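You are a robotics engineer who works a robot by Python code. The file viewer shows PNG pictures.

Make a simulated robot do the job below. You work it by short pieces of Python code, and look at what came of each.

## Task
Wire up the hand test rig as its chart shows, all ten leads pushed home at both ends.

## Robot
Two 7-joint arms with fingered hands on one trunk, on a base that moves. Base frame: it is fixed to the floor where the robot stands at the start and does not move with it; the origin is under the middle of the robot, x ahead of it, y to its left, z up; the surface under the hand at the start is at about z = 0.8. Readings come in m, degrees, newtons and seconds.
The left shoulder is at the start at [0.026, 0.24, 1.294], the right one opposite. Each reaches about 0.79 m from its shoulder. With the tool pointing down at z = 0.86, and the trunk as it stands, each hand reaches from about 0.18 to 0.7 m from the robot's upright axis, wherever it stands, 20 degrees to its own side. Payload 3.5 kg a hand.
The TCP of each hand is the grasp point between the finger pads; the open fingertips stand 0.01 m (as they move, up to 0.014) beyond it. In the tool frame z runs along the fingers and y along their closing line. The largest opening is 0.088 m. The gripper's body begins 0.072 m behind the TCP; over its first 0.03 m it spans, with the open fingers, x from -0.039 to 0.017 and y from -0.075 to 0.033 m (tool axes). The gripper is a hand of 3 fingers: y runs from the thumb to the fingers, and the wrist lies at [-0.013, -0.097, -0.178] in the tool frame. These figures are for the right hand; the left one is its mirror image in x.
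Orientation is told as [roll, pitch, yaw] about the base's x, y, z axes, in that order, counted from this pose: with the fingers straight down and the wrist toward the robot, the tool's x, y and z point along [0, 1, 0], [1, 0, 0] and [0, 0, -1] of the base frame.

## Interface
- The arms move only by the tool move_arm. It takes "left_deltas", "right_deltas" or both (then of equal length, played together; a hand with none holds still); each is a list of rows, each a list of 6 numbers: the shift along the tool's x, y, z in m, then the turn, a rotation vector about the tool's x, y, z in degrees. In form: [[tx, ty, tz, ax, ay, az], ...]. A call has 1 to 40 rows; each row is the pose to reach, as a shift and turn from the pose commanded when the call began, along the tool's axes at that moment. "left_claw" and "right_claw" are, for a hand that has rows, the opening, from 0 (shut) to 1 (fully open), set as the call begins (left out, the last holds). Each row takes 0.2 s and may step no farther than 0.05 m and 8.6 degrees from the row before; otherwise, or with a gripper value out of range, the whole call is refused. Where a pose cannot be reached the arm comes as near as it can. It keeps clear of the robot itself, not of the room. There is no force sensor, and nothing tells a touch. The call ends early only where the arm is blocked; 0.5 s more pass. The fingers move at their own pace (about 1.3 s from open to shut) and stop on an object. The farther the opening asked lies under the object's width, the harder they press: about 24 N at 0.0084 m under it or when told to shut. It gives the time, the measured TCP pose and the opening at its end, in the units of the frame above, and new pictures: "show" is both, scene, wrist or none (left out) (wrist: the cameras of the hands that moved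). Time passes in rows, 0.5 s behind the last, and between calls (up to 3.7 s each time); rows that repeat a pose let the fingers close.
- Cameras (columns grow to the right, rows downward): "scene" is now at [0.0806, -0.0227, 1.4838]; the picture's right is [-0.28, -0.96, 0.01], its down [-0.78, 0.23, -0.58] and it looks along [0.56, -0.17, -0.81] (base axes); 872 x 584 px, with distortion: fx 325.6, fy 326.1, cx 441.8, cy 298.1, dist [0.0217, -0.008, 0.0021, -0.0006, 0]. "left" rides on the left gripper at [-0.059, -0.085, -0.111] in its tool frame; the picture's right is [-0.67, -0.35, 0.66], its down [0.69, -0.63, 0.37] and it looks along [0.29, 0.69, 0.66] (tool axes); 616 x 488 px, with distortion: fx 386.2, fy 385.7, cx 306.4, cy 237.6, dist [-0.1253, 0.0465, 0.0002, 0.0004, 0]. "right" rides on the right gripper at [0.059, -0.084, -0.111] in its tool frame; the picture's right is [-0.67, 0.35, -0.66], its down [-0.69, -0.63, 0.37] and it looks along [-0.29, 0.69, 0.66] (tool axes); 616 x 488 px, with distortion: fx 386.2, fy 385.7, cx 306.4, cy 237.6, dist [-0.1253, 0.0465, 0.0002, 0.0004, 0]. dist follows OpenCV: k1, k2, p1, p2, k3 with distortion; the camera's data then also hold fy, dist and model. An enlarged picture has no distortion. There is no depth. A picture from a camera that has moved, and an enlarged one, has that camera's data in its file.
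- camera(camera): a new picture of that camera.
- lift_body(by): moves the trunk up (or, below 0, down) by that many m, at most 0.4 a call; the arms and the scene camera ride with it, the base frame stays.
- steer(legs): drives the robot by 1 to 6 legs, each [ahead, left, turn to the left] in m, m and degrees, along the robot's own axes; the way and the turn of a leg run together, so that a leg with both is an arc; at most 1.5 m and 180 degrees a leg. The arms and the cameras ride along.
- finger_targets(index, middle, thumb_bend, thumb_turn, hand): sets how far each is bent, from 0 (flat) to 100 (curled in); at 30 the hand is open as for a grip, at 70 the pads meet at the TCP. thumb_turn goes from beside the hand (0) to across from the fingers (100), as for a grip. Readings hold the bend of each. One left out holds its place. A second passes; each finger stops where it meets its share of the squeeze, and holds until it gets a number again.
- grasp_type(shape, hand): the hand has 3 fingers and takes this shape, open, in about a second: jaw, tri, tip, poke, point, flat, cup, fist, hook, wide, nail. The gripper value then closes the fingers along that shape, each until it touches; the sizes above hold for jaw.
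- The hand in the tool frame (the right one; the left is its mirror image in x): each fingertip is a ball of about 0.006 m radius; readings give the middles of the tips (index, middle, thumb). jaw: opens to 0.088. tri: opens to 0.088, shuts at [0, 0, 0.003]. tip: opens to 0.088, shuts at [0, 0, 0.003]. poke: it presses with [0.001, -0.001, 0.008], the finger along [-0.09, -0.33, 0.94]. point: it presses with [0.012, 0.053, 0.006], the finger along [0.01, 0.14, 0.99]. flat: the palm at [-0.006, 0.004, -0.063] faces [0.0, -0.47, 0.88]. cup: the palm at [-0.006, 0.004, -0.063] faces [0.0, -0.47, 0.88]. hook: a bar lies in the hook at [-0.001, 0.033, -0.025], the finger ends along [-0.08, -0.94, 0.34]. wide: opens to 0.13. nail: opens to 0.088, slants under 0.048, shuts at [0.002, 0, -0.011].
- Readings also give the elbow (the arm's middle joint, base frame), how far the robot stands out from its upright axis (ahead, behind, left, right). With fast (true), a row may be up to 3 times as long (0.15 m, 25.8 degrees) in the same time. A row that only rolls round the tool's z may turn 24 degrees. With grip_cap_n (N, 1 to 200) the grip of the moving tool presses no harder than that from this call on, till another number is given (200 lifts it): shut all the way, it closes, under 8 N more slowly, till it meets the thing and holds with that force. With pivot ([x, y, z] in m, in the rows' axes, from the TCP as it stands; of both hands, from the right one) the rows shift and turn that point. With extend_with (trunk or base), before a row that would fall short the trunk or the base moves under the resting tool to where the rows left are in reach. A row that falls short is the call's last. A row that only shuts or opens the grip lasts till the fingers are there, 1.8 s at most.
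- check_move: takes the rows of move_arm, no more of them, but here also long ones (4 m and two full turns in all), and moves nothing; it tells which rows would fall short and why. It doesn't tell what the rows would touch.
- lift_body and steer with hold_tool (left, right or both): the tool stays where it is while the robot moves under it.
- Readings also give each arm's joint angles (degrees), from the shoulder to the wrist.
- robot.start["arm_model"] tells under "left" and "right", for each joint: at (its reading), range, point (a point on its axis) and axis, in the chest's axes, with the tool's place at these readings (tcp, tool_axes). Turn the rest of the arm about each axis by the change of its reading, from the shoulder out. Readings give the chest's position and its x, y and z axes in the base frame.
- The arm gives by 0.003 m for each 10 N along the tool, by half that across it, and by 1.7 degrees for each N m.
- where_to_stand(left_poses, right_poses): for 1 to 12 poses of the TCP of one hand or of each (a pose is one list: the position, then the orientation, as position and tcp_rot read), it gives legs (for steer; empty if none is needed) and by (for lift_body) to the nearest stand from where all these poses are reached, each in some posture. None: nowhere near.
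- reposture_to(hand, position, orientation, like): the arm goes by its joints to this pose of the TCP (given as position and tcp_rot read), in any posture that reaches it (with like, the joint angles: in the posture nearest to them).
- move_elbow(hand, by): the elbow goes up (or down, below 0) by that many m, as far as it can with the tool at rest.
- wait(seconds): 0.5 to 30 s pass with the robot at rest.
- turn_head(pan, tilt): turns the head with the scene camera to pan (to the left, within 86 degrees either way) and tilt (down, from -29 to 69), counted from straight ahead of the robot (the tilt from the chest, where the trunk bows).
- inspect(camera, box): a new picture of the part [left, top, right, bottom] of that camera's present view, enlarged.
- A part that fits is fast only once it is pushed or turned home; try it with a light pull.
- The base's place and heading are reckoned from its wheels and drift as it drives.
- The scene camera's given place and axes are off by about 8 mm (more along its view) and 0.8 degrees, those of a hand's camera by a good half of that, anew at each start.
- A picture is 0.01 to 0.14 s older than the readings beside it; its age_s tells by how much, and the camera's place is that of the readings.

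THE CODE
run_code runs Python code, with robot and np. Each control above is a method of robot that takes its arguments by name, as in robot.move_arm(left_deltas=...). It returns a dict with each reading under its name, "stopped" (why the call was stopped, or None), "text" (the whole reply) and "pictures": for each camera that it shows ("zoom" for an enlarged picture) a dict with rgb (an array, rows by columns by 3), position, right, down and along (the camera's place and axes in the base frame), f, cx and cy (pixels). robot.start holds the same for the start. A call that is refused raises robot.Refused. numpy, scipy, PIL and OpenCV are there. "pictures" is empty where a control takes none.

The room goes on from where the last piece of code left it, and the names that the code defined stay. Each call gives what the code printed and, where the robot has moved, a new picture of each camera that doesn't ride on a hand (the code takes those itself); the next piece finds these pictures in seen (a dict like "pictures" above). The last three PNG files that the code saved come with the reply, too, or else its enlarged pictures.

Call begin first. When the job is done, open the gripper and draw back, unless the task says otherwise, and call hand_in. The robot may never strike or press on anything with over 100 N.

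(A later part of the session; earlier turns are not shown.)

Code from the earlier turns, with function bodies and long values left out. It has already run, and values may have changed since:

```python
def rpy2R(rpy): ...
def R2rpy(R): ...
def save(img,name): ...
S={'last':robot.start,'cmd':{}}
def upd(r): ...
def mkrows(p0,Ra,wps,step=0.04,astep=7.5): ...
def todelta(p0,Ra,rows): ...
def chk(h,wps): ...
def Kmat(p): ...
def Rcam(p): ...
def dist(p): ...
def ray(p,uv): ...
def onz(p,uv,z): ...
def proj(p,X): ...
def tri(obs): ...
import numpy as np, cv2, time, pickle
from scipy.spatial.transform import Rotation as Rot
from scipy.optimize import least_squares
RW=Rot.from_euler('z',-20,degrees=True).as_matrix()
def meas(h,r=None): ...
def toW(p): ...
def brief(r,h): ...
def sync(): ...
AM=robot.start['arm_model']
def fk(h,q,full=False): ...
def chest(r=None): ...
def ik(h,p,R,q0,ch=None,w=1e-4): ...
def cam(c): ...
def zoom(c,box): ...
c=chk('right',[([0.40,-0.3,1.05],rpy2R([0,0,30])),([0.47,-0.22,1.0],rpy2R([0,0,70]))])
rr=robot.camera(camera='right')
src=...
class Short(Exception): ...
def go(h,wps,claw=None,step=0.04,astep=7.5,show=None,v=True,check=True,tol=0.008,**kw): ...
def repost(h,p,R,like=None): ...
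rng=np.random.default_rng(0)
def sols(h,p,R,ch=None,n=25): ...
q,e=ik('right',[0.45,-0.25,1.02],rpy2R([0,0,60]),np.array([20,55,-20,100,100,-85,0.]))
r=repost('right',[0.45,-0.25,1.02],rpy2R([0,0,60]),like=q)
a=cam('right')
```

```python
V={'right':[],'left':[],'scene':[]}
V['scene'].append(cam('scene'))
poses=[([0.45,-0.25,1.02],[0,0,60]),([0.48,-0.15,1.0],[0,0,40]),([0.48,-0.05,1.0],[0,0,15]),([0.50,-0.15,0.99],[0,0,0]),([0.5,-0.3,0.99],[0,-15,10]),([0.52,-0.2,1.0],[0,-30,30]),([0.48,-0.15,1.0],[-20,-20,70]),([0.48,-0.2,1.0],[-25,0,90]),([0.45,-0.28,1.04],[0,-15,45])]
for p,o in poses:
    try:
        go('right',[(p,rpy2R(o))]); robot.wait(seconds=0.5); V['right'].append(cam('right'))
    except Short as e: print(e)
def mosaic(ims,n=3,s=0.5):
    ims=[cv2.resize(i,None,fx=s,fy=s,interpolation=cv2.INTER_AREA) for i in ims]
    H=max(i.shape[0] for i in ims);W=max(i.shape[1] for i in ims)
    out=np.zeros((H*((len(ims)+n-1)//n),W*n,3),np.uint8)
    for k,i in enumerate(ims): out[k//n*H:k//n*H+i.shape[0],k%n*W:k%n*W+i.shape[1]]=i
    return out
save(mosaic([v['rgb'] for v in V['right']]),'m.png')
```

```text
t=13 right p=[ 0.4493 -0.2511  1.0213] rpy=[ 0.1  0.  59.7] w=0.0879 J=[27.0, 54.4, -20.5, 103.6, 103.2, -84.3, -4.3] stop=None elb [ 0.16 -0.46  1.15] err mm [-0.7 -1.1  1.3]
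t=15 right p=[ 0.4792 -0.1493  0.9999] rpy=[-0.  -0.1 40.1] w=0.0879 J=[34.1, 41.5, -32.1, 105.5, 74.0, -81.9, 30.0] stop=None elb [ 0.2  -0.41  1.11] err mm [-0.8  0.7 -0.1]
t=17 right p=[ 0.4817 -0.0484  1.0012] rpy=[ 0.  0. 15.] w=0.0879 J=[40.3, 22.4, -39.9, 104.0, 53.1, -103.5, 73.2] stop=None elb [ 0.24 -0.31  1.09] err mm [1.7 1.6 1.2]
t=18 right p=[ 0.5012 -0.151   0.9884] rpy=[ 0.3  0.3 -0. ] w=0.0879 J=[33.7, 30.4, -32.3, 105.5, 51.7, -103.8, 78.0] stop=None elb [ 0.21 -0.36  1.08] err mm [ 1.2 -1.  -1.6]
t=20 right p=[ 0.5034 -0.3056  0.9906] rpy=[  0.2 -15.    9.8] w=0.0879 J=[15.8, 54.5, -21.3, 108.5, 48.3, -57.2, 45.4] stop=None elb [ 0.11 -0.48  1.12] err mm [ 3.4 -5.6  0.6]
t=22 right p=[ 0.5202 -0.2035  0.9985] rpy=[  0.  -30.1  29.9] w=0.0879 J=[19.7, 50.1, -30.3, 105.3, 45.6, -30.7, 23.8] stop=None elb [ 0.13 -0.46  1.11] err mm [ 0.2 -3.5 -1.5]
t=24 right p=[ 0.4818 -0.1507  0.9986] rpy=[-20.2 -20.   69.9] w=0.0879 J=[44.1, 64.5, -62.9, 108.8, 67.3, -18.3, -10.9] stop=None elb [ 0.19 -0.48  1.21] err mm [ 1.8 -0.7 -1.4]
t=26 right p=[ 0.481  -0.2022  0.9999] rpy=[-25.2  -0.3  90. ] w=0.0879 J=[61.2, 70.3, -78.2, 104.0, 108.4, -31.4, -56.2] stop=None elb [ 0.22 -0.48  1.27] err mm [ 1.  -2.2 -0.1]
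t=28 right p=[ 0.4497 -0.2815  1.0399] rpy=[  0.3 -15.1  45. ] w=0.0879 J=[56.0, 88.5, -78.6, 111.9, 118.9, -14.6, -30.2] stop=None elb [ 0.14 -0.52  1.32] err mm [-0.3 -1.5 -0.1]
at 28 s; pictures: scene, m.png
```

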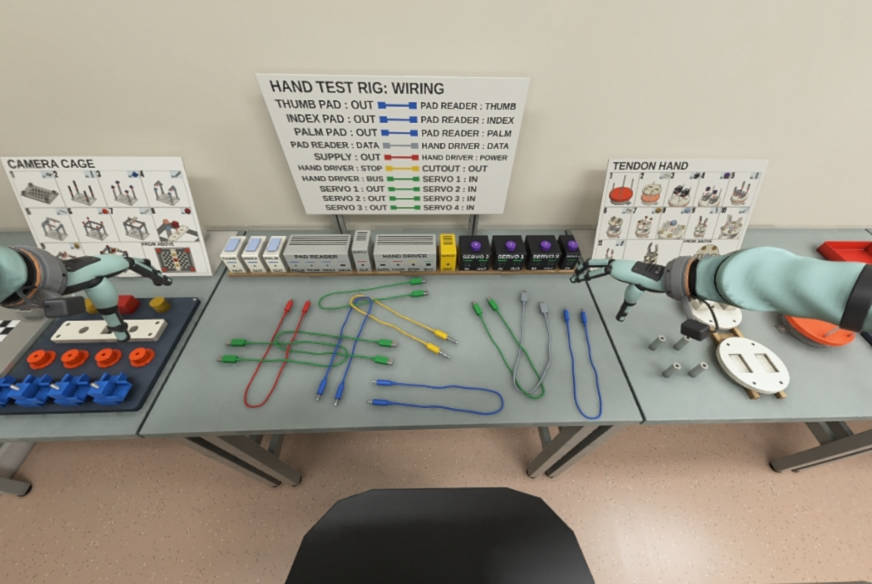

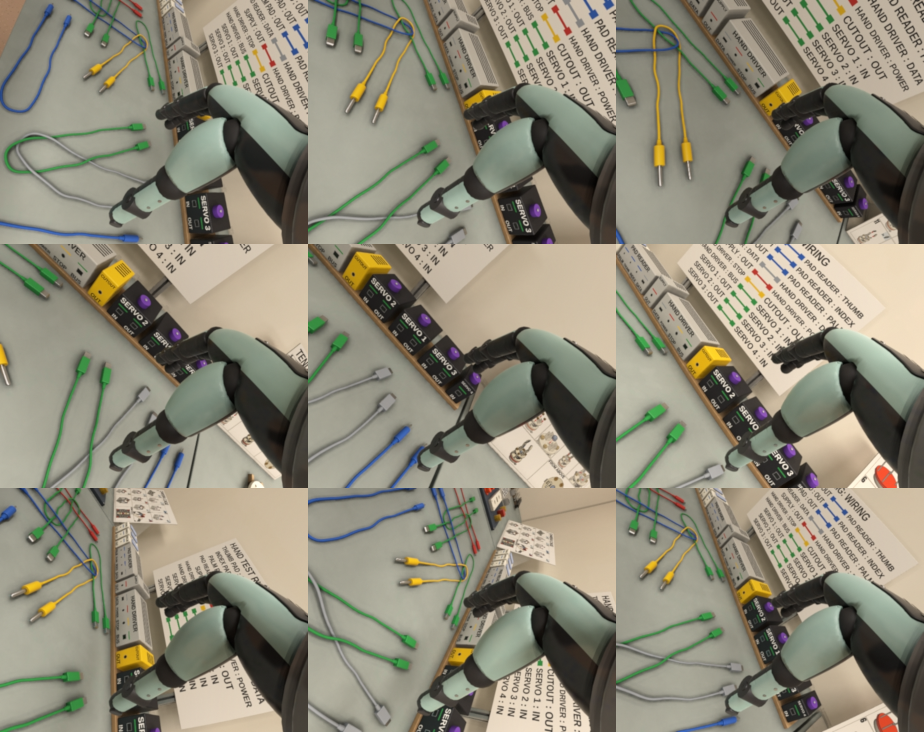

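```python
go('right',[([0.38,-0.42,1.1],rpy2R([0,0,10]))])
poses=[([0.45,0.35,1.04],[0,0,-30]),([0.45,0.3,1.02],[0,0,-60]),([0.48,0.25,1.0],[0,0,-40]),([0.48,0.15,1.0],[0,0,-15]),([0.50,0.25,0.99],[0,0,0]),([0.5,0.42,0.99],[0,-15,-10]),([0.52,0.35,1.0],[0,-30,-30]),([0.48,0.25,1.0],[20,-20,-70]),([0.48,0.3,1.0],[25,0,-90]),([0.45,0.4,1.04],[0,-15,-45])]
for p,o in poses:
    try:
        go('left',[(p,rpy2R(o))],v=False); r=upd(robot.wait(seconds=1.0)); print(np.round((meas('left')[0]-p)*1000,1),r['left_joint angles']); V['left'].append(cam('left'))
    except Short as e: print(e)
go('left',[([0.38,0.45,1.1],rpy2R([0,0,-10]))])
save(mosaic([v['rgb'] for v in V['left']],4,0.4),'m.png')
```

```text
t=30 right p=[ 0.3796 -0.418   1.0983] rpy=[ 0.1 -0.3  9.9] w=0.0879 J=[70.5, 113.4, -89.6, 123.7, 88.9, -33.6, 34.0] stop=None elb [ 0.04 -0.52  1.4 ] err mm [-0.4  2.  -1.7]
[-1.5  0.7  0.2] [14.8, 48.6, 3.6, 107.5, 91.2, -96.4, 16.9]
[ 1.6 -0.5  1.4] [22.2, 45.5, -3.4, 98.7, 106.4, -102.7, -7.6]
[ 0.  -2.6 -1.7] [22.9, 36.7, -8.6, 102.8, 82.0, -94.5, 12.6]
[ 0.2 -0.   1.4] [26.8, 23.1, -20.0, 110.2, 55.1, -105.9, 54.0]
[-0.2 -0.2 -1.2] [22.9, 28.9, -11.8, 106.5, 52.1, -101.9, 55.9]
[ 0.8  0.8 -0. ] [8.5, 45.1, 4.8, 96.1, 68.7, -62.0, 8.8]
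[ 1.2  1.5 -0.6] [10.3, 40.6, 3.6, 90.9, 94.0, -52.3, -29.1]
[-0.9  1.6 -1.7] [12.7, 41.7, -6.2, 101.2, 99.2, -65.8, -46.1]
[0.8 0.8 1.4] [21.5, 51.4, -11.9, 95.0, 108.8, -83.1, -58.7]
[ 2.2  1.  -2. ] [8.2, 61.6, 1.7, 92.8, 118.1, -71.7, -27.8]
t=56 left p=[0.3815 0.4505 1.0999] rpy=[ 0.3 -0.1 -9.7] w=0.0877 J=[-16.5, 84.8, 17.8, 114.8, 97.8, -65.3, 28.1] stop=None elb [0.   0.54 1.27] err mm [ 1.5  0.5 -0.1]
at 56 s; pictures: scene, m.png
```

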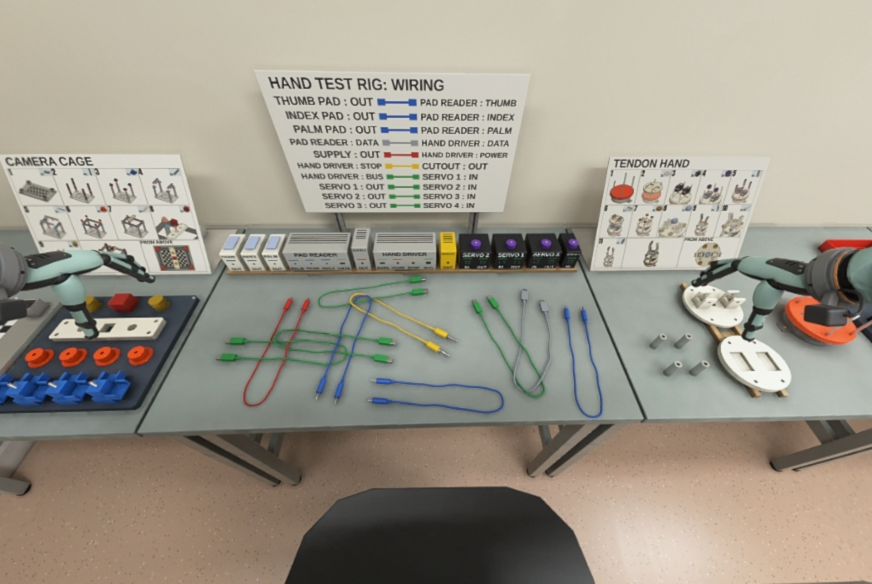

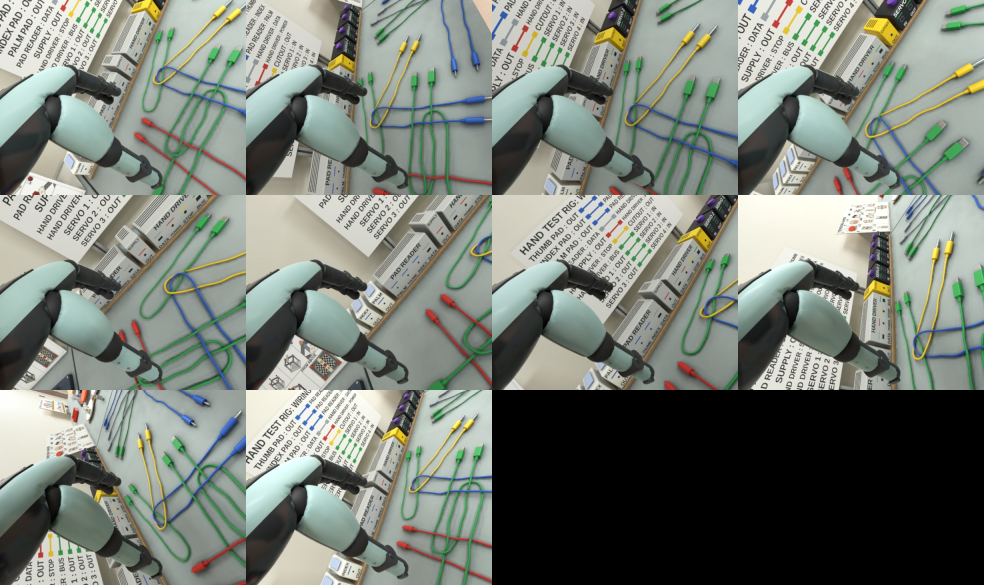

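```python
V['scene'].append(cam('scene'))
views=V['scene']+V['right']+V['left']
handpoly=np.array([(305,222),(340,198),(420,160),(470,162),(616,228),(616,488),(540,488),(490,345),(440,365),(370,400),(310,430),(250,460),(215,455),(215,410),(250,372),(305,340),(345,275),(325,262)])
def handmask(c):
    m=np.full((488,616),255,np.uint8)
    P=handpoly.copy()
    if c=='left': P[:,0]=614-P[:,0]
    cv2.fillPoly(m,[P.astype(np.int32)],0)
    return cv2.erode(m,np.ones((25,25),np.uint8))
def rect(p,o,eu,ev,W,H,res,mask=None):
    u,v=np.meshgrid(np.arange(W),np.arange(H))
    X=np.array(o)+res*(u[...,None]*np.array(eu)+v[...,None]*np.array(ev))
    Xc=(X-p['position'])@Rcam(p);z=np.maximum(Xc[...,2],1e-6);x=Xc[...,0]/z;y=Xc[...,1]/z
    k=dist(p);r2=x*x+y*y;f=1+k[0]*r2+k[1]*r2*r2
    xd=x*f+2*k[2]*x*y+k[3]*(r2+2*x*x);yd=y*f+k[2]*(r2+2*y*y)+2*k[3]*x*y
    mx=(p['f']*xd+p['cx']).astype(np.float32);my=(p.get('fy',p['f'])*yd+p['cy']).astype(np.float32)
    bad=(Xc[...,2]<0.01)|(r2>3);mx[bad]=-100;my[bad]=-100
    im=cv2.remap(p['rgb'],mx,my,cv2.INTER_CUBIC)
    m0=mask if mask is not None else np.full(p['rgb'].shape[:2],255,np.uint8)
    m=cv2.remap(m0,mx,my,cv2.INTER_NEAREST)
    return im,m,mx,my
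sift=cv2.SIFT_create(contrastThreshold=0.02)
planes={'table':([0.72,0.6,0.82],[0,-1,0],[-1,0,0],1000,450,0.001),'face':([0.70,0.6,0.95],[0,-1,0],[0,0,-1],1450,220,0.0007),'chart':([0.79,0.5,1.35],[0,-1,0],[0,0,-1],800,450,0.001)}
F={}
for pn,pl in planes.items():
    for i,p in enumerate(views):
        im,m,mx,my=rect(p,*pl,mask=None if p['cam']=='scene' else handmask(p['cam']))
        m=cv2.erode(m,np.ones((13,13),np.uint8))
        g=cv2.cvtColor(im,cv2.COLOR_RGB2GRAY)
        kp=sift.detect(g,m)
        seenk=set();kk=[]
        for k in kp:
            key=(round(k.pt[0],1),round(k.pt[1],1))
            if key in seenk or k.size>25: continue
            seenk.add(key);k.angle=0;kk.append(k)
        if len(kk)<2: F[pn,i]=None;continue
        kk,de=sift.compute(g,kk)
        pt=np.array([k.pt for k in kk],np.float32)-0.25
        uv=np.c_[cv2.remap(mx,pt[:,:1],pt[:,1:],cv2.INTER_LINEAR),cv2.remap(my,pt[:,:1],pt[:,1:],cv2.INTER_LINEAR)]
        F[pn,i]=(pt*pl[5],uv,de/np.linalg.norm(de,axis=1,keepdims=True))
par={}
def find(a):
    while par.setdefault(a,a)!=a: a=par[a]
    return a
for pn in planes:
    for i in range(len(views)):
        for j in range(i+1,len(views)):
            A,B=F[pn,i],F[pn,j]
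            if A is None or B is None: continue
            D=np.sqrt(np.maximum(0,2-2*A[2]@B[2].T));D[np.linalg.norm(A[0][:,None]-B[0][None],axis=2)>0.05]=2
            o=np.argsort(D,1);b=D.argmin(0)
            for a in range(len(D)):
                if D[a,o[a,0]]<0.3 and D[a,o[a,0]]<0.7*D[a,o[a,1]] and b[o[a,0]]==a:
                    par[find((pn,i,a))]=find((pn,j,int(o[a,0])))
from collections import defaultdict
T=defaultdict(list)
for k in list(par): T[find(k)].append(k)
tracks=[]
for t in T.values():
    if len(t)>=4 and len({k[1] for k in t})==len(t):
        ob=[(k[1],F[k[0],k[1]][1][k[2]]) for k in t]
        X,e=tri([(views[i],uv) for i,uv in ob])
        if max(e)<20: tracks.append((t[0][0],X,ob))
print(len(tracks),{pn:sum(t[0]==pn for t in tracks) for pn in planes})
for pn in planes: print(pn,np.percentile([t[1] for t in tracks if t[0]==pn],[10,50,90],axis=0))
```

```text
622 {'table': 115, 'face': 310, 'chart': 197}
table [[ 0.4767 -0.1179  0.7947]
 [ 0.5789  0.1631  0.804 ]
 [ 0.6526  0.2384  0.8141]]
face [[ 0.7221 -0.1763  0.8145]
 [ 0.7276  0.0447  0.8573]
 [ 0.7356  0.2565  0.8722]]
chart [[ 0.8422 -0.0539  0.9249]
 [ 0.8629  0.1446  1.0346]
 [ 0.868   0.2257  1.1045]]
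at 56 s; pictures: none, as the robot has not moved
```

```python
from scipy.sparse import lil_matrix
cams=['scene','right','left']
def corr(p,c6,v6=None):
    q=dict(p);R=Rcam(p);pos=np.array(p['position'])
    if v6 is not None:
        # reading noise about TCP
        piv=p['tcp'][0] if 'tcp' in p else pos
        Rv=Rot.from_rotvec(v6[3:]).as_matrix();pos=piv+Rv@(pos-piv)+v6[:3];R=Rv@R
    pos=pos+R@c6[:3];R=R@Rot.from_rotvec(c6[3:]).as_matrix()
    q['position']=pos;q['right'],q['down'],q['along']=R.T
    return q
def runBA(views,tracks,sp=0.001,sr=np.radians(0.1),x0=None):
    nv=len(views);oi=np.array([i for t in tracks for i,_ in t[2]]);oj=np.array([j for j,t in enumerate(tracks) for _ in t[2]])
    xn=np.array([cv2.undistortPointsIter(np.array([[uv]],float),Kmat(views[i]),dist(views[i]),None,None,(3,50,1e-9))[0,0] for t in tracks for i,uv in t[2]])
    fs=np.array([views[i]['f'] for i in oi]);ci=[cams.index(v['cam']) for v in views]
    def res(x):
        C=x[:18].reshape(3,6);Vv=x[18:18+6*nv].reshape(nv,6);X=x[18+6*nv:].reshape(-1,3)
        q=[corr(views[i],C[ci[i]],Vv[i]) for i in range(nv)]
        P=np.array([a['position'] for a in q]);R=np.array([[a['right'],a['down'],a['along']] for a in q])
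        Xc=np.einsum('nij,nj->ni',R[oi],X[oj]-P[oi])
        e=(Xc[:,:2]/Xc[:,2:]-xn)*fs[:,None]/0.4
        n=np.linalg.norm(e,axis=1,keepdims=True);e=e*np.sqrt(np.log1p(n**2/2)*2+1e-12)/(n+1e-9)
        return np.r_[e.ravel(),(C/np.array([.006]*3+[.012]*3)).ravel(),(Vv/np.array([sp]*3+[sr]*3)).ravel()]
    n=18+6*nv+3*len(tracks);m=2*len(oi)+18+6*nv
    J=lil_matrix((m,n),dtype=int)
    for k in range(len(oi)):
        for r_ in(2*k,2*k+1):
            J[r_,6*ci[oi[k]]:6*ci[oi[k]]+6]=1;J[r_,18+6*oi[k]:24+6*oi[k]]=1;J[r_,18+6*nv+3*oj[k]:21+6*nv+3*oj[k]]=1
    for k in range(18+6*nv): J[2*len(oi)+k,k]=1
    from scipy.optimize._numdiff import approx_derivative,group_columns
    from scipy.sparse.linalg import spsolve
    import scipy.sparse as sps
    J=J.tocsr();g=group_columns(J)
    x=np.r_[np.zeros(18+6*nv),np.array([t[1] for t in tracks]).ravel()] if x0 is None else x0
    lam=1e-4;f=res(x)
    for it in range(60):
        Jm=approx_derivative(res,x,method='2-point',abs_step=1e-7,f0=f,sparsity=(J,g));H=(Jm.T@Jm).tocsc()
        while True:
            d=spsolve(H+lam*sps.diags(H.diagonal()),-Jm.T@f);f2=res(x+d)
            if f2@f2<f@f or lam>1e3: break
            lam*=10
        imp=f@f-f2@f2;x=x+d;f=f2;lam=max(lam/10,1e-10)
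        if imp<0.02: break
    cov=np.array([spsolve(H,np.eye(n,1,-k).ravel())[k] for k in range(18)])
    e=np.linalg.norm(f[:2*len(oi)].reshape(-1,2),axis=1)*0.4
    print('it',it,'median px',np.median(e),'cost',f@f)
    return x,np.sqrt(cov).reshape(3,6)
t0=time.time();x,sd=runBA(views,tracks);print(time.time()-t0)
nv=len(views);C=x[:18].reshape(3,6);Vv=x[18:18+6*nv].reshape(nv,6);X=x[18+6*nv:].reshape(-1,3)
u=np.array([1000]*3+[57.3]*3)
print(np.round(C*u,2));print(np.round(sd*u,2));print(np.round(Vv*u,2))
```

```text
code13:40: MatrixRankWarning: Matrix is exactly singular
  d=spsolve(H+lam*sps.diags(H.diagonal()),-Jm.T@f);f2=res(x+d)
code13:45: MatrixRankWarning: Matrix is exactly singular
  cov=np.array([spsolve(H,np.eye(n,1,-k).ravel())[k] for k in range(18)])
it 59 median px nan cost nan
15.293760061264038
[[nan nan nan nan nan nan]
 [nan nan nan nan nan nan]
 [nan nan nan nan nan nan]]
[[nan nan nan nan nan nan]
 [nan nan nan nan nan nan]
 [nan nan nan nan nan nan]]
[[nan nan nan nan nan nan]
 [nan nan nan nan nan nan]
 [nan nan nan nan nan nan]
 [nan nan nan nan nan nan]
 [nan nan nan nan nan nan]
 [nan nan nan nan nan nan]
 [nan nan nan nan nan nan]
 [nan nan nan nan nan nan]
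 [nan nan nan nan nan nan]
 [nan nan nan nan nan nan]
 [nan nan nan nan nan nan]
 [nan nan nan nan nan nan]
 [nan nan nan nan nan nan]
 [nan nan nan nan nan nan]
 [nan nan nan nan nan nan]
 [nan nan nan nan nan nan]
 [nan nan nan nan nan nan]
 [nan nan nan nan nan nan]
 [nan nan nan nan nan nan]
 [nan nan nan nan nan nan]
 [nan nan nan nan nan nan]]
at 56 s; pictures: none, as the robot has not moved
```

```python
import scipy.sparse as sps
from scipy.sparse.linalg import spsolve
def runBA(views,tracks,sp=0.001,sr=np.radians(0.1),x0=None):
    nv=len(views);oi=np.array([i for t in tracks for i,_ in t[2]]);oj=np.array([j for j,t in enumerate(tracks) for _ in t[2]])
    xn=np.array([cv2.undistortPointsIter(np.array([[uv]],float),Kmat(views[i]),dist(views[i]),None,None,(3,50,1e-9))[0,0] for t in tracks for i,uv in t[2]])
    fs=np.array([views[i]['f'] for i in oi]);ci=np.array([cams.index(v['cam']) for v in views]);no=len(oi)
    def res(C,Vv,X):
        q=[corr(views[i],C[ci[i]],Vv[i]) for i in range(nv)]
        P=np.array([a['position'] for a in q]);R=np.array([[a['right'],a['down'],a['along']] for a in q])
        Xc=np.einsum('nij,nj->ni',R[oi],X[oj]-P[oi])
        return (Xc[:,:2]/Xc[:,2:]-xn)*fs[:,None]/0.4
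    C=np.zeros((3,6));Vv=np.zeros((nv,6));X=np.array([t[1] for t in tracks]);n=18+6*nv+3*len(X)
    pw=np.r_[np.tile(1/np.array([.006]*3+[.012]*3),3),np.tile(1/np.array([sp]*3+[sr]*3),nv),np.full(3*len(X),1.0)]
    X0=X.copy()
    for it in range(30):
        e=res(C,Vv,X);k2=max(2,100*0.6**it);w=1/np.sqrt(1+(e**2).sum(1)/k2)
        I=[];Jc=[];D=[];h=1e-6
        for k in range(6):
            d=np.eye(6)[k]*h
            for de,col in((res(C+d,Vv,X),6*ci[oi]+k),(res(C,Vv+d,X),18+6*oi+k))+(((res(C,Vv,X+d[:3]),18+6*nv+3*oj+k),) if k<3 else ()):
                I.append(np.arange(2*no));Jc.append(np.repeat(col,2));D.append(((de-e)/h*w[:,None]).ravel())
        Jm=sps.csr_matrix((np.concatenate(D),(np.concatenate(I),np.concatenate(Jc))),shape=(2*no,n))
        H=(Jm.T@Jm+sps.diags(pw**2)).tocsc();xx=np.r_[C.ravel(),Vv.ravel(),(X-X0).ravel()]
        d=spsolve(H,-Jm.T@(e*w[:,None]).ravel()-pw**2*xx)
        C=C+d[:18].reshape(3,6);Vv=Vv+d[18:18+6*nv].reshape(nv,6);X=X+d[18+6*nv:].reshape(-1,3)
    cov=np.array([spsolve(H,np.eye(n,1,-k).ravel())[k] for k in range(18)])
    en=np.linalg.norm(res(C,Vv,X),axis=1)*0.4
    print('median px',np.median(en))
    return C,Vv,X,np.sqrt(cov).reshape(3,6),np.array([en[oj==j].max() for j in range(len(X))])
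print(np.isnan(np.array([t[1] for t in tracks])).sum())
C,Vv,X,sd,em=runBA(views,tracks)
u=np.array([1000]*3+[57.3]*3)
print(np.round(C*u,2));print(np.round(sd*u,2));print(np.round(Vv*u,2))
```

```text
0
median px 0.15651638871266982
[[-7.43  0.82  4.4  -0.01  1.49 -0.06]
 [ 1.53 -1.86 -7.8   0.01  0.23  0.68]
 [-1.36 -1.08  2.76  0.18 -0.12 -0.24]]
[[1.72 2.13 1.8  0.15 0.12 0.1 ]
 [0.92 0.76 1.   0.07 0.07 0.07]
 [0.9  0.71 0.99 0.07 0.06 0.07]]
[[-0.12  0.03 -0.09 -0.02 -0.01 -0.01]
 [ 0.18  0.18 -0.02 -0.01  0.01 -0.01]
 [-0.28 -0.34 -0.1   0.01 -0.03 -0.04]
 [ 0.78 -0.49 -0.07  0.09  0.02 -0.01]
 [ 0.21 -0.15  0.22 -0.    0.04 -0.03]
 [-0.7   0.72 -0.59 -0.02  0.02  0.12]
 [-0.4  -0.13 -0.76  0.01  0.08 -0.01]
 [ 0.59 -0.05  1.11 -0.01 -0.   -0.06]
 [-0.17 -0.16 -0.73  0.06  0.01  0.02]
 [-0.71 -0.45  0.27  0.05 -0.07  0.01]
 [ 0.69  0.59  0.9  -0.01  0.01  0.03]
 [ 0.22 -0.07  0.38  0.   -0.07 -0.08]
 [ 0.31  0.28 -0.36 -0.02 -0.01 -0.09]
 [-0.19  0.06 -0.39  0.   -0.1   0.09]
 [ 0.05  1.15  1.32  0.03 -0.01  0.01]
 [ 0.3  -0.3  -0.15 -0.08  0.09  0.03]
 [ 0.36 -0.35  0.19 -0.02 -0.03 -0.02]
 [-0.44 -0.19 -0.1  -0.04  0.   -0.13]
 [ 0.7  -0.81  0.23 -0.02 -0.01  0.16]
 [-0.48 -0.18 -0.52  0.03  0.02 -0.01]
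 [-0.91  0.68 -0.75  0.06  0.04  0.03]]
at 56 s; pictures: none, as the robot has not moved
```

```python
CAL={c:C[i].copy() for i,c in enumerate(cams)}
vc=[corr(views[i],CAL[views[i]['cam']],Vv[i]) for i in range(len(views))]
good=em<0.8
nm=np.array([t[0] for t in tracks])
import matplotlib
matplotlib.use('Agg')
import matplotlib.pyplot as plt
fig,ax=plt.subplots(3,1,figsize=(10,9))
Xg=X[good]
m=(Xg[:,0]>0.70)&(Xg[:,0]<0.76)
ax[0].scatter(-Xg[m,1],Xg[m,0],s=4,c=Xg[m,2]);ax[0].grid()
ax[1].scatter(Xg[:,0],Xg[:,2],s=4);ax[1].grid()
m2=Xg[:,0]<0.69
ax[2].scatter(-Xg[m2,1],Xg[m2,2],s=4,c=Xg[m2,0]);ax[2].grid()
plt.tight_layout();plt.savefig('p.png',dpi=80)
```

```text
Traceback (most recent call last):
  File "code15", line 6, in <module>
    import matplotlib
ModuleNotFoundError: No module named 'matplotlib'
at 56 s; pictures: none, as the robot has not moved
```

```python
Xg=X[good]
m=(Xg[:,0]>0.715)&(Xg[:,0]<0.74)&(Xg[:,2]>0.815)&(Xg[:,2]<0.87)&(Xg[:,1]<0.55)&(Xg[:,1]>-0.39)
A=np.c_[np.ones(m.sum()),Xg[m,1],Xg[m,2]-0.84]
s=least_squares(lambda c:A@c-Xg[m,0],[0.727,0,0],loss='cauchy',f_scale=0.0005);print(m.sum(),s.x,np.median(abs(s.fun)))
for y in np.arange(0.55,-0.4,-0.1):
    k=(Xg[m,1]<y)&(Xg[m,1]>y-0.1);print(round(y,2),k.sum(),np.round(np.median(s.fun[k])*1000,1) if k.any() else '')
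m2=(Xg[:,0]<0.69)&(Xg[:,2]<0.83);print(np.percentile(Xg[m2,2],[5,25,50,75,95]))
m3=Xg[:,2]>0.95;print(np.linalg.lstsq(np.c_[np.ones(m3.sum()),Xg[m3,1],Xg[m3,2]-1],Xg[m3,0],rcond=None)[0])
# scene zooms
Z=[corr(zoom('scene',[x0,215,x0+130,295]),CAL['scene'],Vv[1]) for x0 in(210,335,460)]
fx=s.x
ey=np.array([-fx[1],-1,0]);ey/=np.linalg.norm(ey)
ims=[]
for z,y0 in zip(Z,(0.62,0.28,-0.05)):
    im,_,_,_=rect(z,[fx[0]+fx[1]*y0,y0,0.90],ey,[0,0,-1],1200,370,0.0003);ims.append(im)
save(np.vstack(ims),'face.png')
```

```text
183 [ 0.7278 -0.0186 -0.0004] 0.00020540058576279385
0.55 0 
0.45 5 -0.5
0.35 15 0.0
0.25 13 0.1
0.15 49 -0.0
0.05 41 -0.0
-0.05 34 -0.0
-0.15 6 0.1
-0.25 17 -0.0
-0.35 3 0.5
[0.8005 0.8051 0.8091 0.8112 0.8139]
[ 0.8659 -0.0187  0.    ]
at 56 s; pictures: face.png
```

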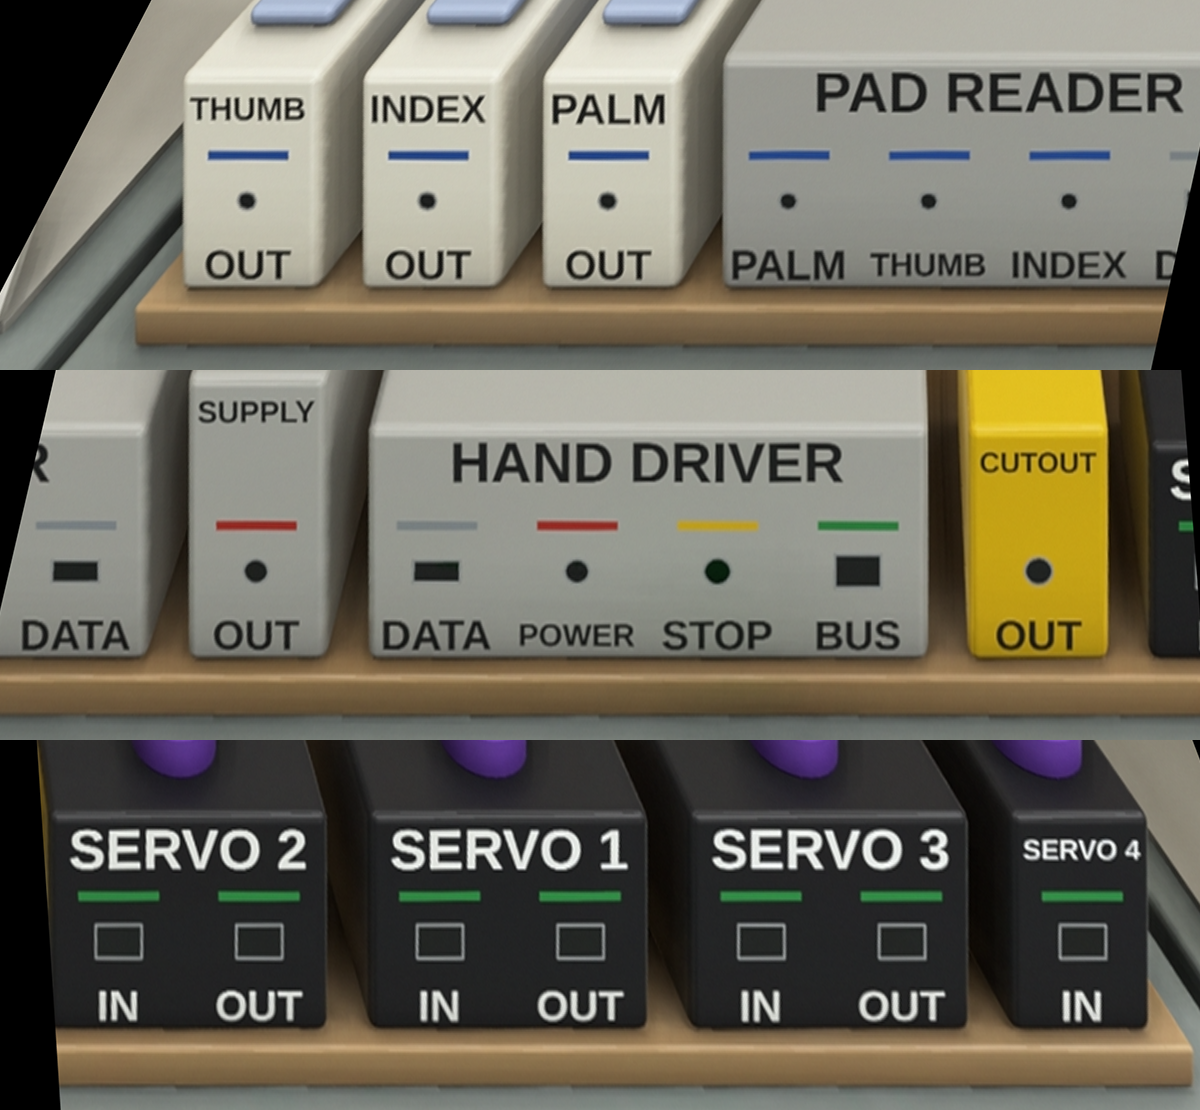

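```python
sc=vc[1]
for n,uv in dict(a=(275,484),b=(297,482),c=(533,474),d=(778,468)).items(): print(n,onz(sc,uv,0.0))
for uv in[(140,433),(400,427),(641,420)]: print('edge',onz(sc,uv,0.801))
zz=corr(zoom('scene',[150,400,660,584]),CAL['scene'])
r=upd(robot.lift_body(by=-0.1));sync();print(chest(),meas('left')[0],meas('right')[0],r['stands out'],r['trunk travel left (down, up)'])
```

```text
a [0.3379 0.6294 0.    ]
b [0.3432 0.5457 0.    ]
c [ 0.3605 -0.3988  0.    ]
d [ 0.38   -1.4267  0.    ]
edge [0.2955 0.5804 0.801 ]
edge [0.2997 0.075  0.801 ]
edge [ 0.312  -0.4233  0.801 ]
(array([-0.0017, -0.0007,  1.1925]), array([[ 0.9956, -0.0013,  0.0939],
       [ 0.0013,  1.    ,  0.0003],
       [-0.0939, -0.0002,  0.9956]])) [0.379  0.4501 0.9991] [ 0.379  -0.42    1.0013] [0.445, 0.265, 0.601, 0.582] [-0.266, 0.189]
at 58 s; pictures: scene, 117_zoom.png
```

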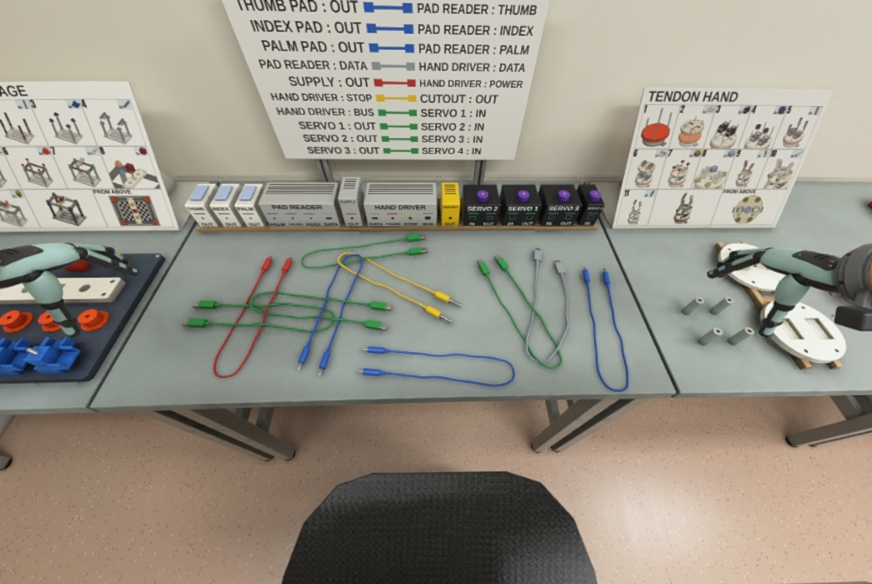

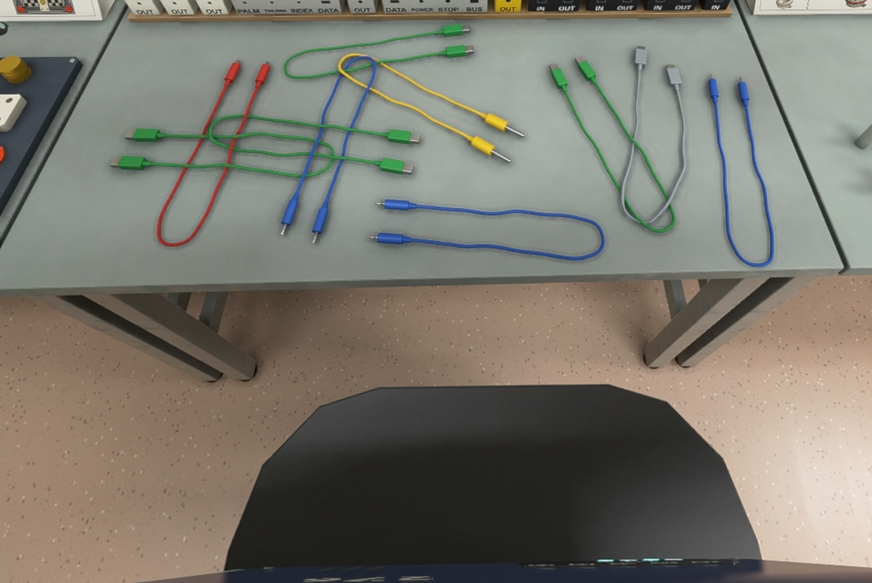

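```python
s2=corr(cam('scene'),CAL['scene']);print(s2['position'],sc['position'])
print(tri([(sc,(369,488)),(s2,(369,472))]),tri([(sc,(509,487)),(s2,(505,471))]))
for z in (0.25,0.35,0.5,0.8,1.0): print(z,onz(sc,(369,488),z),onz(s2,(369,472),z),onz(sc,(287,580),z),onz(s2,(283,580),z))
zs=[corr(zoom('scene',b),CAL['scene']) for b in([150,215,440,410],[400,215,690,410])]
a,m,_,_=rect(zs[0],[0.76,0.6,0.807],[0,-1,0],[-1,0,0],1300,600,0.0008)
b,m2,_,_=rect(zs[1],[0.76,0.6,0.807],[0,-1,0],[-1,0,0],1300,600,0.0008)
a[:,700:]=b[:,700:]
save(a,'top.png')
```

```text
[0.1228 0.008  1.3768] [0.0883 0.0076 1.4822]
(array([0.1934, 0.116 , 0.7989]), [np.float64(7.9), np.float64(7.9)]) (array([ 0.1685, -0.0833,  0.9745]), [np.float64(12.5), np.float64(12.5)])
0.25 [0.2793 0.2173 0.25  ] [0.2588 0.2029 0.25  ] [0.0588 0.418  0.25  ] [0.0165 0.3948 0.25  ]
0.35 [0.2638 0.2003 0.35  ] [0.2468 0.1857 0.35  ] [0.0612 0.3847 0.35  ] [0.026  0.3605 0.35  ]
0.5 [0.2405 0.1748 0.5   ] [0.2287 0.1597 0.5   ] [0.0648 0.3348 0.5   ] [0.0401 0.309  0.5   ]
0.8 [0.194  0.1237 0.8   ] [0.1924 0.1078 0.8   ] [0.072  0.2349 0.8   ] [0.0684 0.206  0.8   ]
1.0 [0.1631 0.0897 1.    ] [0.1683 0.0732 1.    ] [0.0768 0.1682 1.    ] [0.0873 0.1374 1.    ]
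at 58 s; pictures: top.png
```

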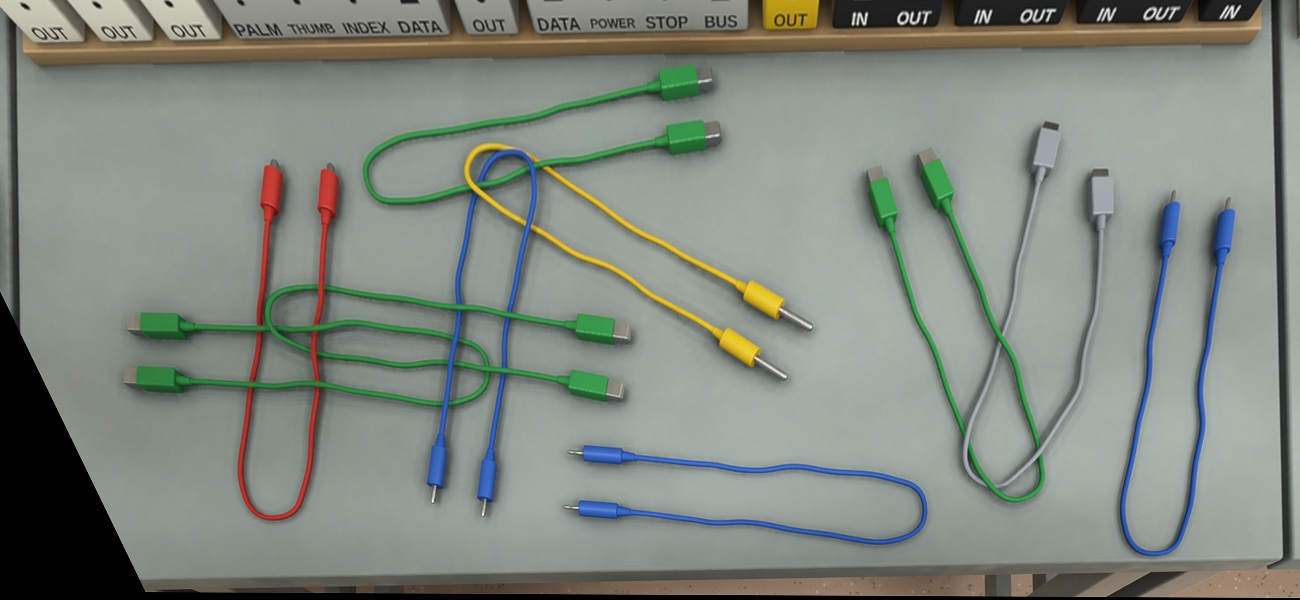

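```python
def pic(c): 
    p=cam(c); return corr(p,CAL[c])
def zpic(c,box): return corr(zoom(c,box),CAL[c])
try:
    go('right',[([0.36,-0.36,1.02],rpy2R([0,0,60])),([0.34,-0.33,1.02],rpy2R([0,0,130]))])
except Short as e: print(e)
a=pic('right');save(a['rgb'],'r.png');print(a['position'],a['along'])
```

```text
CHECK: right hand would fall short: row 16, 17 (row 16: joint 5 at its end (1 is at the shoulder); short by 0.003 m and 3.0 degrees; another posture of the arm reaches the last pose; with extend_with the robot looks for a place from which the rows are in reach)
[ 0.2823 -0.3749  1.119 ] [ 0.7368 -0.1634 -0.656 ]
at 58 s; pictures: scene, r.png
```

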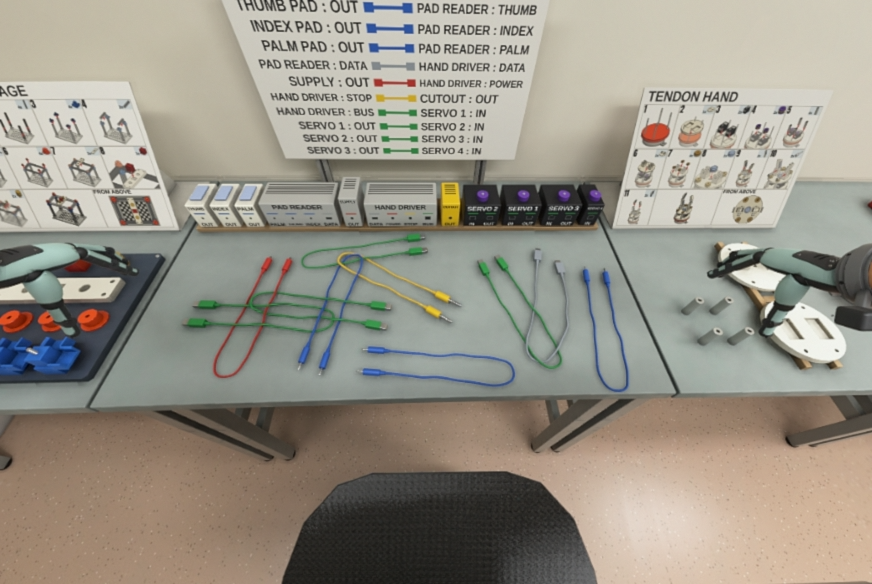

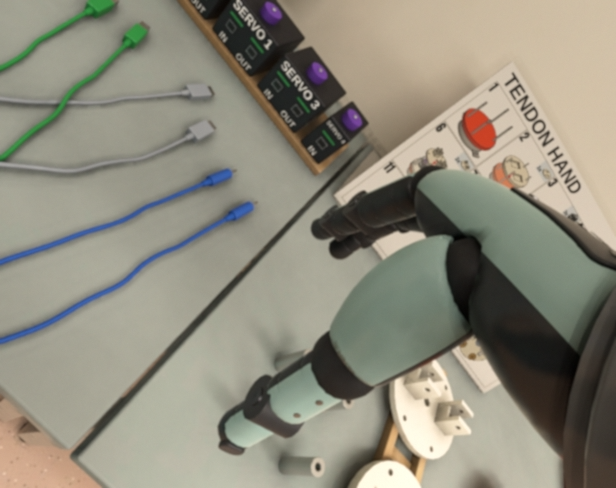

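```python
for s_ in sols('right',[0.34,-0.33,1.02],rpy2R([0,0,125]))[:12]: print(s_)
q,e=ik('right',[0.36,-0.36,1.02],rpy2R([0,0,60]),np.array([10,55,-10,110,110,-85,0.]));print(q,e)
r=repost('right',[0.36,-0.36,1.02],rpy2R([0,0,60]),like=q)
try: go('right',[([0.34,-0.33,1.02],rpy2R([0,0,120]))])
except Short as e: print(e)
a=pic('right');save(a['rgb'],'r.png');print(a['position'],a['along'])
```

```text
(array([ 38.,  85., -29., 108., -93., 116.,  50.]), array([ 0.15, -0.53,  1.18]), 36)
(array([ 53.,  92., -50., 109., -82., 105.,  50.]), array([ 0.15, -0.52,  1.23]), 35)
(array([ 51.,  91., -47., 109., -83., 106.,  50.]), array([ 0.15, -0.52,  1.22]), 35)
(array([ 102.,   95., -110.,  109.,  -67.,   91.,   45.]), array([ 0.16, -0.51,  1.3 ]), 35)
(array([112.,  -2., 122., 109.,  11., 143., -84.]), array([ 0.34, -0.13,  1.26]), 21)
(array([122.,   6., 135., 109.,  19., 122., -64.]), array([ 0.33, -0.15,  1.32]), 12)
(array([126.,  10., 140., 108.,  19., 114., -57.]), array([ 0.32, -0.17,  1.34]), 7)
(array([130.,  17., 147., 108.,  18., 104., -46.]), array([ 0.31, -0.19,  1.37]), 0)
[  2.3416  71.3761  17.6602 117.5675 130.1702 -96.663   -5.4635] 1.8332849115085607e-05
t=60 right p=[ 0.3604 -0.3606  1.0198] rpy=[ 0.  -0.1 60. ] w=0.0879 J=[0.6, 73.3, 18.5, 117.9, 130.9, -94.5, -6.8] stop=None elb [ 0.06 -0.53  1.11] err mm [ 0.4 -0.6 -0.2]
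t=62 right p=[ 0.3407 -0.3292  1.0183] rpy=[  0.   -0.2 120. ] w=0.0879 J=[29.5, 80.9, -15.8, 109.0, 163.8, -119.7, -43.5] stop=None elb [ 0.14 -0.53  1.15] err mm [ 0.7  0.8 -1.7]
[ 0.3305 -0.4369  1.1371] [-0.1005  0.7473 -0.6568]
at 62 s; pictures: scene, r.png
```

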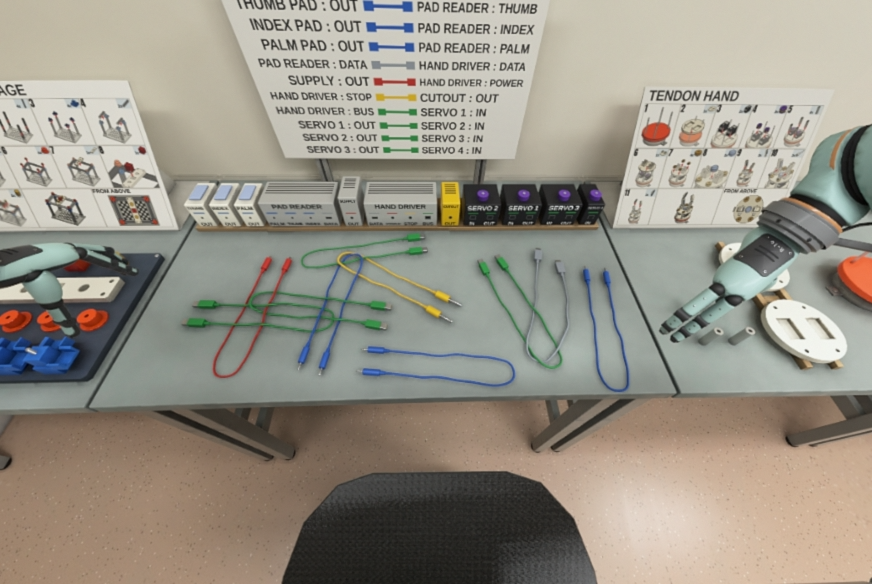

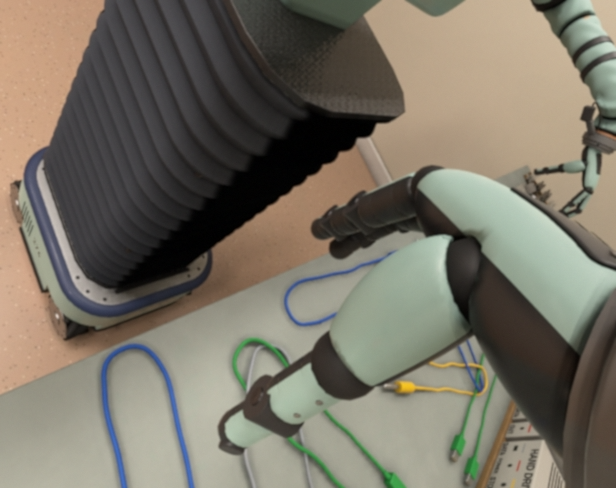

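```python
s2=pic('scene')
print(tri([(a,(402,113)),(s2,(369,472))]),tri([(a,(310,112)),(s2,(505,471))]),tri([(a,(402,113)),(s2,(505,471))]),tri([(a,(335,113)),(s2,(505,471))]))
for uv in [(200,255),(270,210),(355,140)]:
    o,d=ray(a,uv);print(uv,[np.round(o+d*(y-o[1])/d[1],3) for y in(0.0,0.1)])
go('right',[([0.38,-0.33,1.02],rpy2R([0,0,70]))])
r=upd(robot.lift_body(by=-0.1,hold_tool='both'));print(r['stopped'],chest(),meas('left')[0],meas('right')[0],r['stands out'],r['trunk travel left (down, up)'],r['left_elbow'],r['right_elbow']);sync()
```

```text
(array([0.1754, 0.083 , 0.9414]), [np.float64(0.6), np.float64(0.6)]) (array([ 0.1711, -0.0856,  0.9148]), [np.float64(8.2), np.float64(8.2)]) (array([ 0.1926, -0.06  ,  0.9911]), [np.float64(24.0), np.float64(24.0)]) (array([ 0.1773, -0.0775,  0.9351]), [np.float64(1.3), np.float64(1.3)])
(200, 255) [array([0.194, 0.   , 0.472]), array([0.162, 0.1  , 0.32 ])]
(270, 210) [array([0.203, 0.   , 0.707]), array([0.174, 0.1  , 0.609])]
(355, 140) [array([0.193, 0.   , 0.9  ]), array([0.161, 0.1  , 0.846])]
t=64 right p=[ 0.3812 -0.3296  1.0202] rpy=[-0.1  0.1 70. ] w=0.0879 J=[12.9, 85.1, -1.4, 114.8, 136.4, -82.2, -20.6] stop=None elb [ 0.1  -0.54  1.16] err mm [1.2 0.4 0.2]
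None (array([ 0.0387, -0.0005,  1.0847]), array([[ 0.9752, -0.0013,  0.2214],
       [ 0.0012,  1.    ,  0.0004],
       [-0.2215, -0.0001,  0.9752]])) [0.3801 0.4508 1.0014] [ 0.38   -0.3301  1.0209] [0.446, 0.265, 0.599, 0.604] [-0.166, 0.289] [0.2007, 0.4999, 1.0878] [-0.0803, -0.5435, 1.1049]
at 66 s; pictures: scene
```

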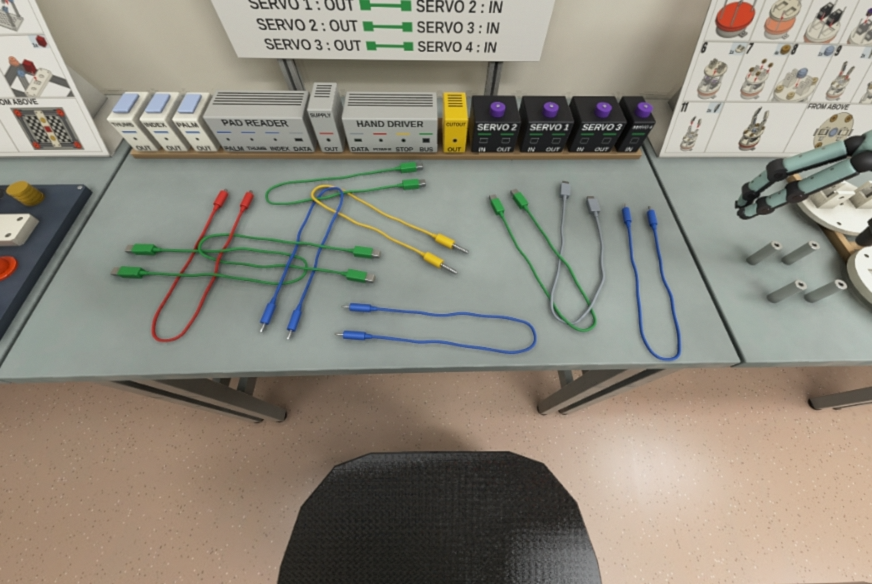

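```python
r=upd(robot.lift_body(by=-0.07,hold_tool='both'));print(r['stopped'],chest(),r['stands out'],r['trunk travel left (down, up)'],r['left_elbow'],r['right_elbow']);sync()
a=pic('right');s2=pic('scene')
r=upd(robot.steer(legs=[[0.075,0,0]]));sync();print(r['stopped'],r['robot x, y, heading'],chest())
for h,sg in(('right',1),('left',-1)):
    for y in(-0.375,-0.2,0,0.15,0.3,0.45,0.55):
        q,e=ik(h,[0.71,y,0.84],rpy2R([0,0,90*sg]),np.array([40,41,-36,72,114,-86,-50.]),w=1e-4)
        cp,cR=chest();print(h,y,np.round(q),round(e,4),np.round(cp+cR@fk(h,q,True)[2][3],2))
```

```text
None (array([0.0577, 0.001 , 1.035 ]), array([[ 0.9581, -0.0013,  0.2865],
       [ 0.0012,  1.    ,  0.0004],
       [-0.2865, -0.0001,  0.9581]])) [0.445, 0.265, 0.601, 0.603] [-0.121, 0.333] [0.2162, 0.4918, 1.0483] [-0.0614, -0.5501, 1.0641]
None [0.0699, -0.0293, -19.9] (array([0.1361, 0.0006, 1.0356]), array([[ 0.958 , -0.0003,  0.2867],
       [ 0.0003,  1.    ,  0.0002],
       [-0.2867, -0.0001,  0.958 ]]))
right -0.375 [  80.   54.  -30.   35.  142. -127.  -48.] 0.0002 [ 0.44 -0.4   1.  ]
right -0.2 [  77.   48.  -36.   63.  132. -106.  -31.] 0.0001 [ 0.45 -0.38  0.97]
right 0 [ 87.  26. -41.  57. 116. -95. -21.] 0.0 [ 0.49 -0.26  0.96]
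right 0.15 [108.  -2. -51.  11. 122. -81. -39.] 0.0354 [ 0.46 -0.09  1.03]
right 0.3 [112. -13. -83.  11. 137. -43. -43.] 0.4574 [ 0.42 -0.03  1.02]
right 0.45 [111. -23. -90.  13. 125. -11. -38.] 1.1884 [ 0.39 -0.    1.  ]
right 0.55 [112. -23. -90.  19.  68.  -3.  17.] 1.8878 [ 0.39 -0.    1.  ]
left -0.375 [111. -19. -86.  11. 131. -24. -43.] 0.7797 [0.4  0.01 1.01]
left -0.2 [111.  -5. -74.  11. 138. -67. -41.] 0.1571 [0.45 0.07 1.03]
left 0 [ 87.  25. -41.  57. 116. -95. -21.] 0.0 [0.49 0.26 0.96]
left 0.15 [  79.   43.  -37.   64.  128. -103.  -27.] 0.0 [0.46 0.36 0.96]
left 0.3 [  76.   54.  -33.   53.  139. -115.  -39.] 0.0001 [0.44 0.41 0.98]
left 0.45 [  90.   55.  -54.   11.  154. -124.  -68.] 0.098 [0.46 0.39 1.03]
left 0.55 [  88.   63.  -64.   11.  154. -110.  -85.] 0.3513 [0.43 0.42 1.03]
at 69 s; pictures: scene
```

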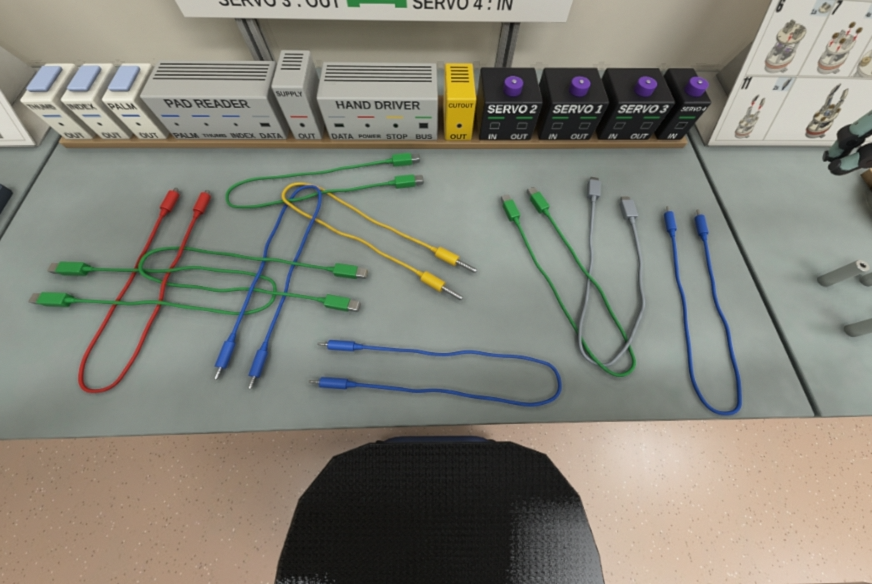

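```python
def zc(c,uv,w=None):
    W,H=(872,584) if c=='scene' else (616,488)
    w=w or W/6;h=w*H/W
    x0=np.clip(uv[0]-w/2,0,W-w);y0=np.clip(uv[1]-h/2,0,H-h)
    return zpic(c,[x0,y0,x0+w,y0+h])
pz=[zc('scene',uv) for uv in[(345,286),(450,278),(345,365),(610,200),(188,203),(405,168)]]
print(pz[0]['rgb'].shape,pz[0]['f'])
save(mosaic([p['rgb'] for p in pz],2,0.7),'m.png')
```

```text
(583, 872, 3) 1941.6
at 69 s; pictures: m.png
```

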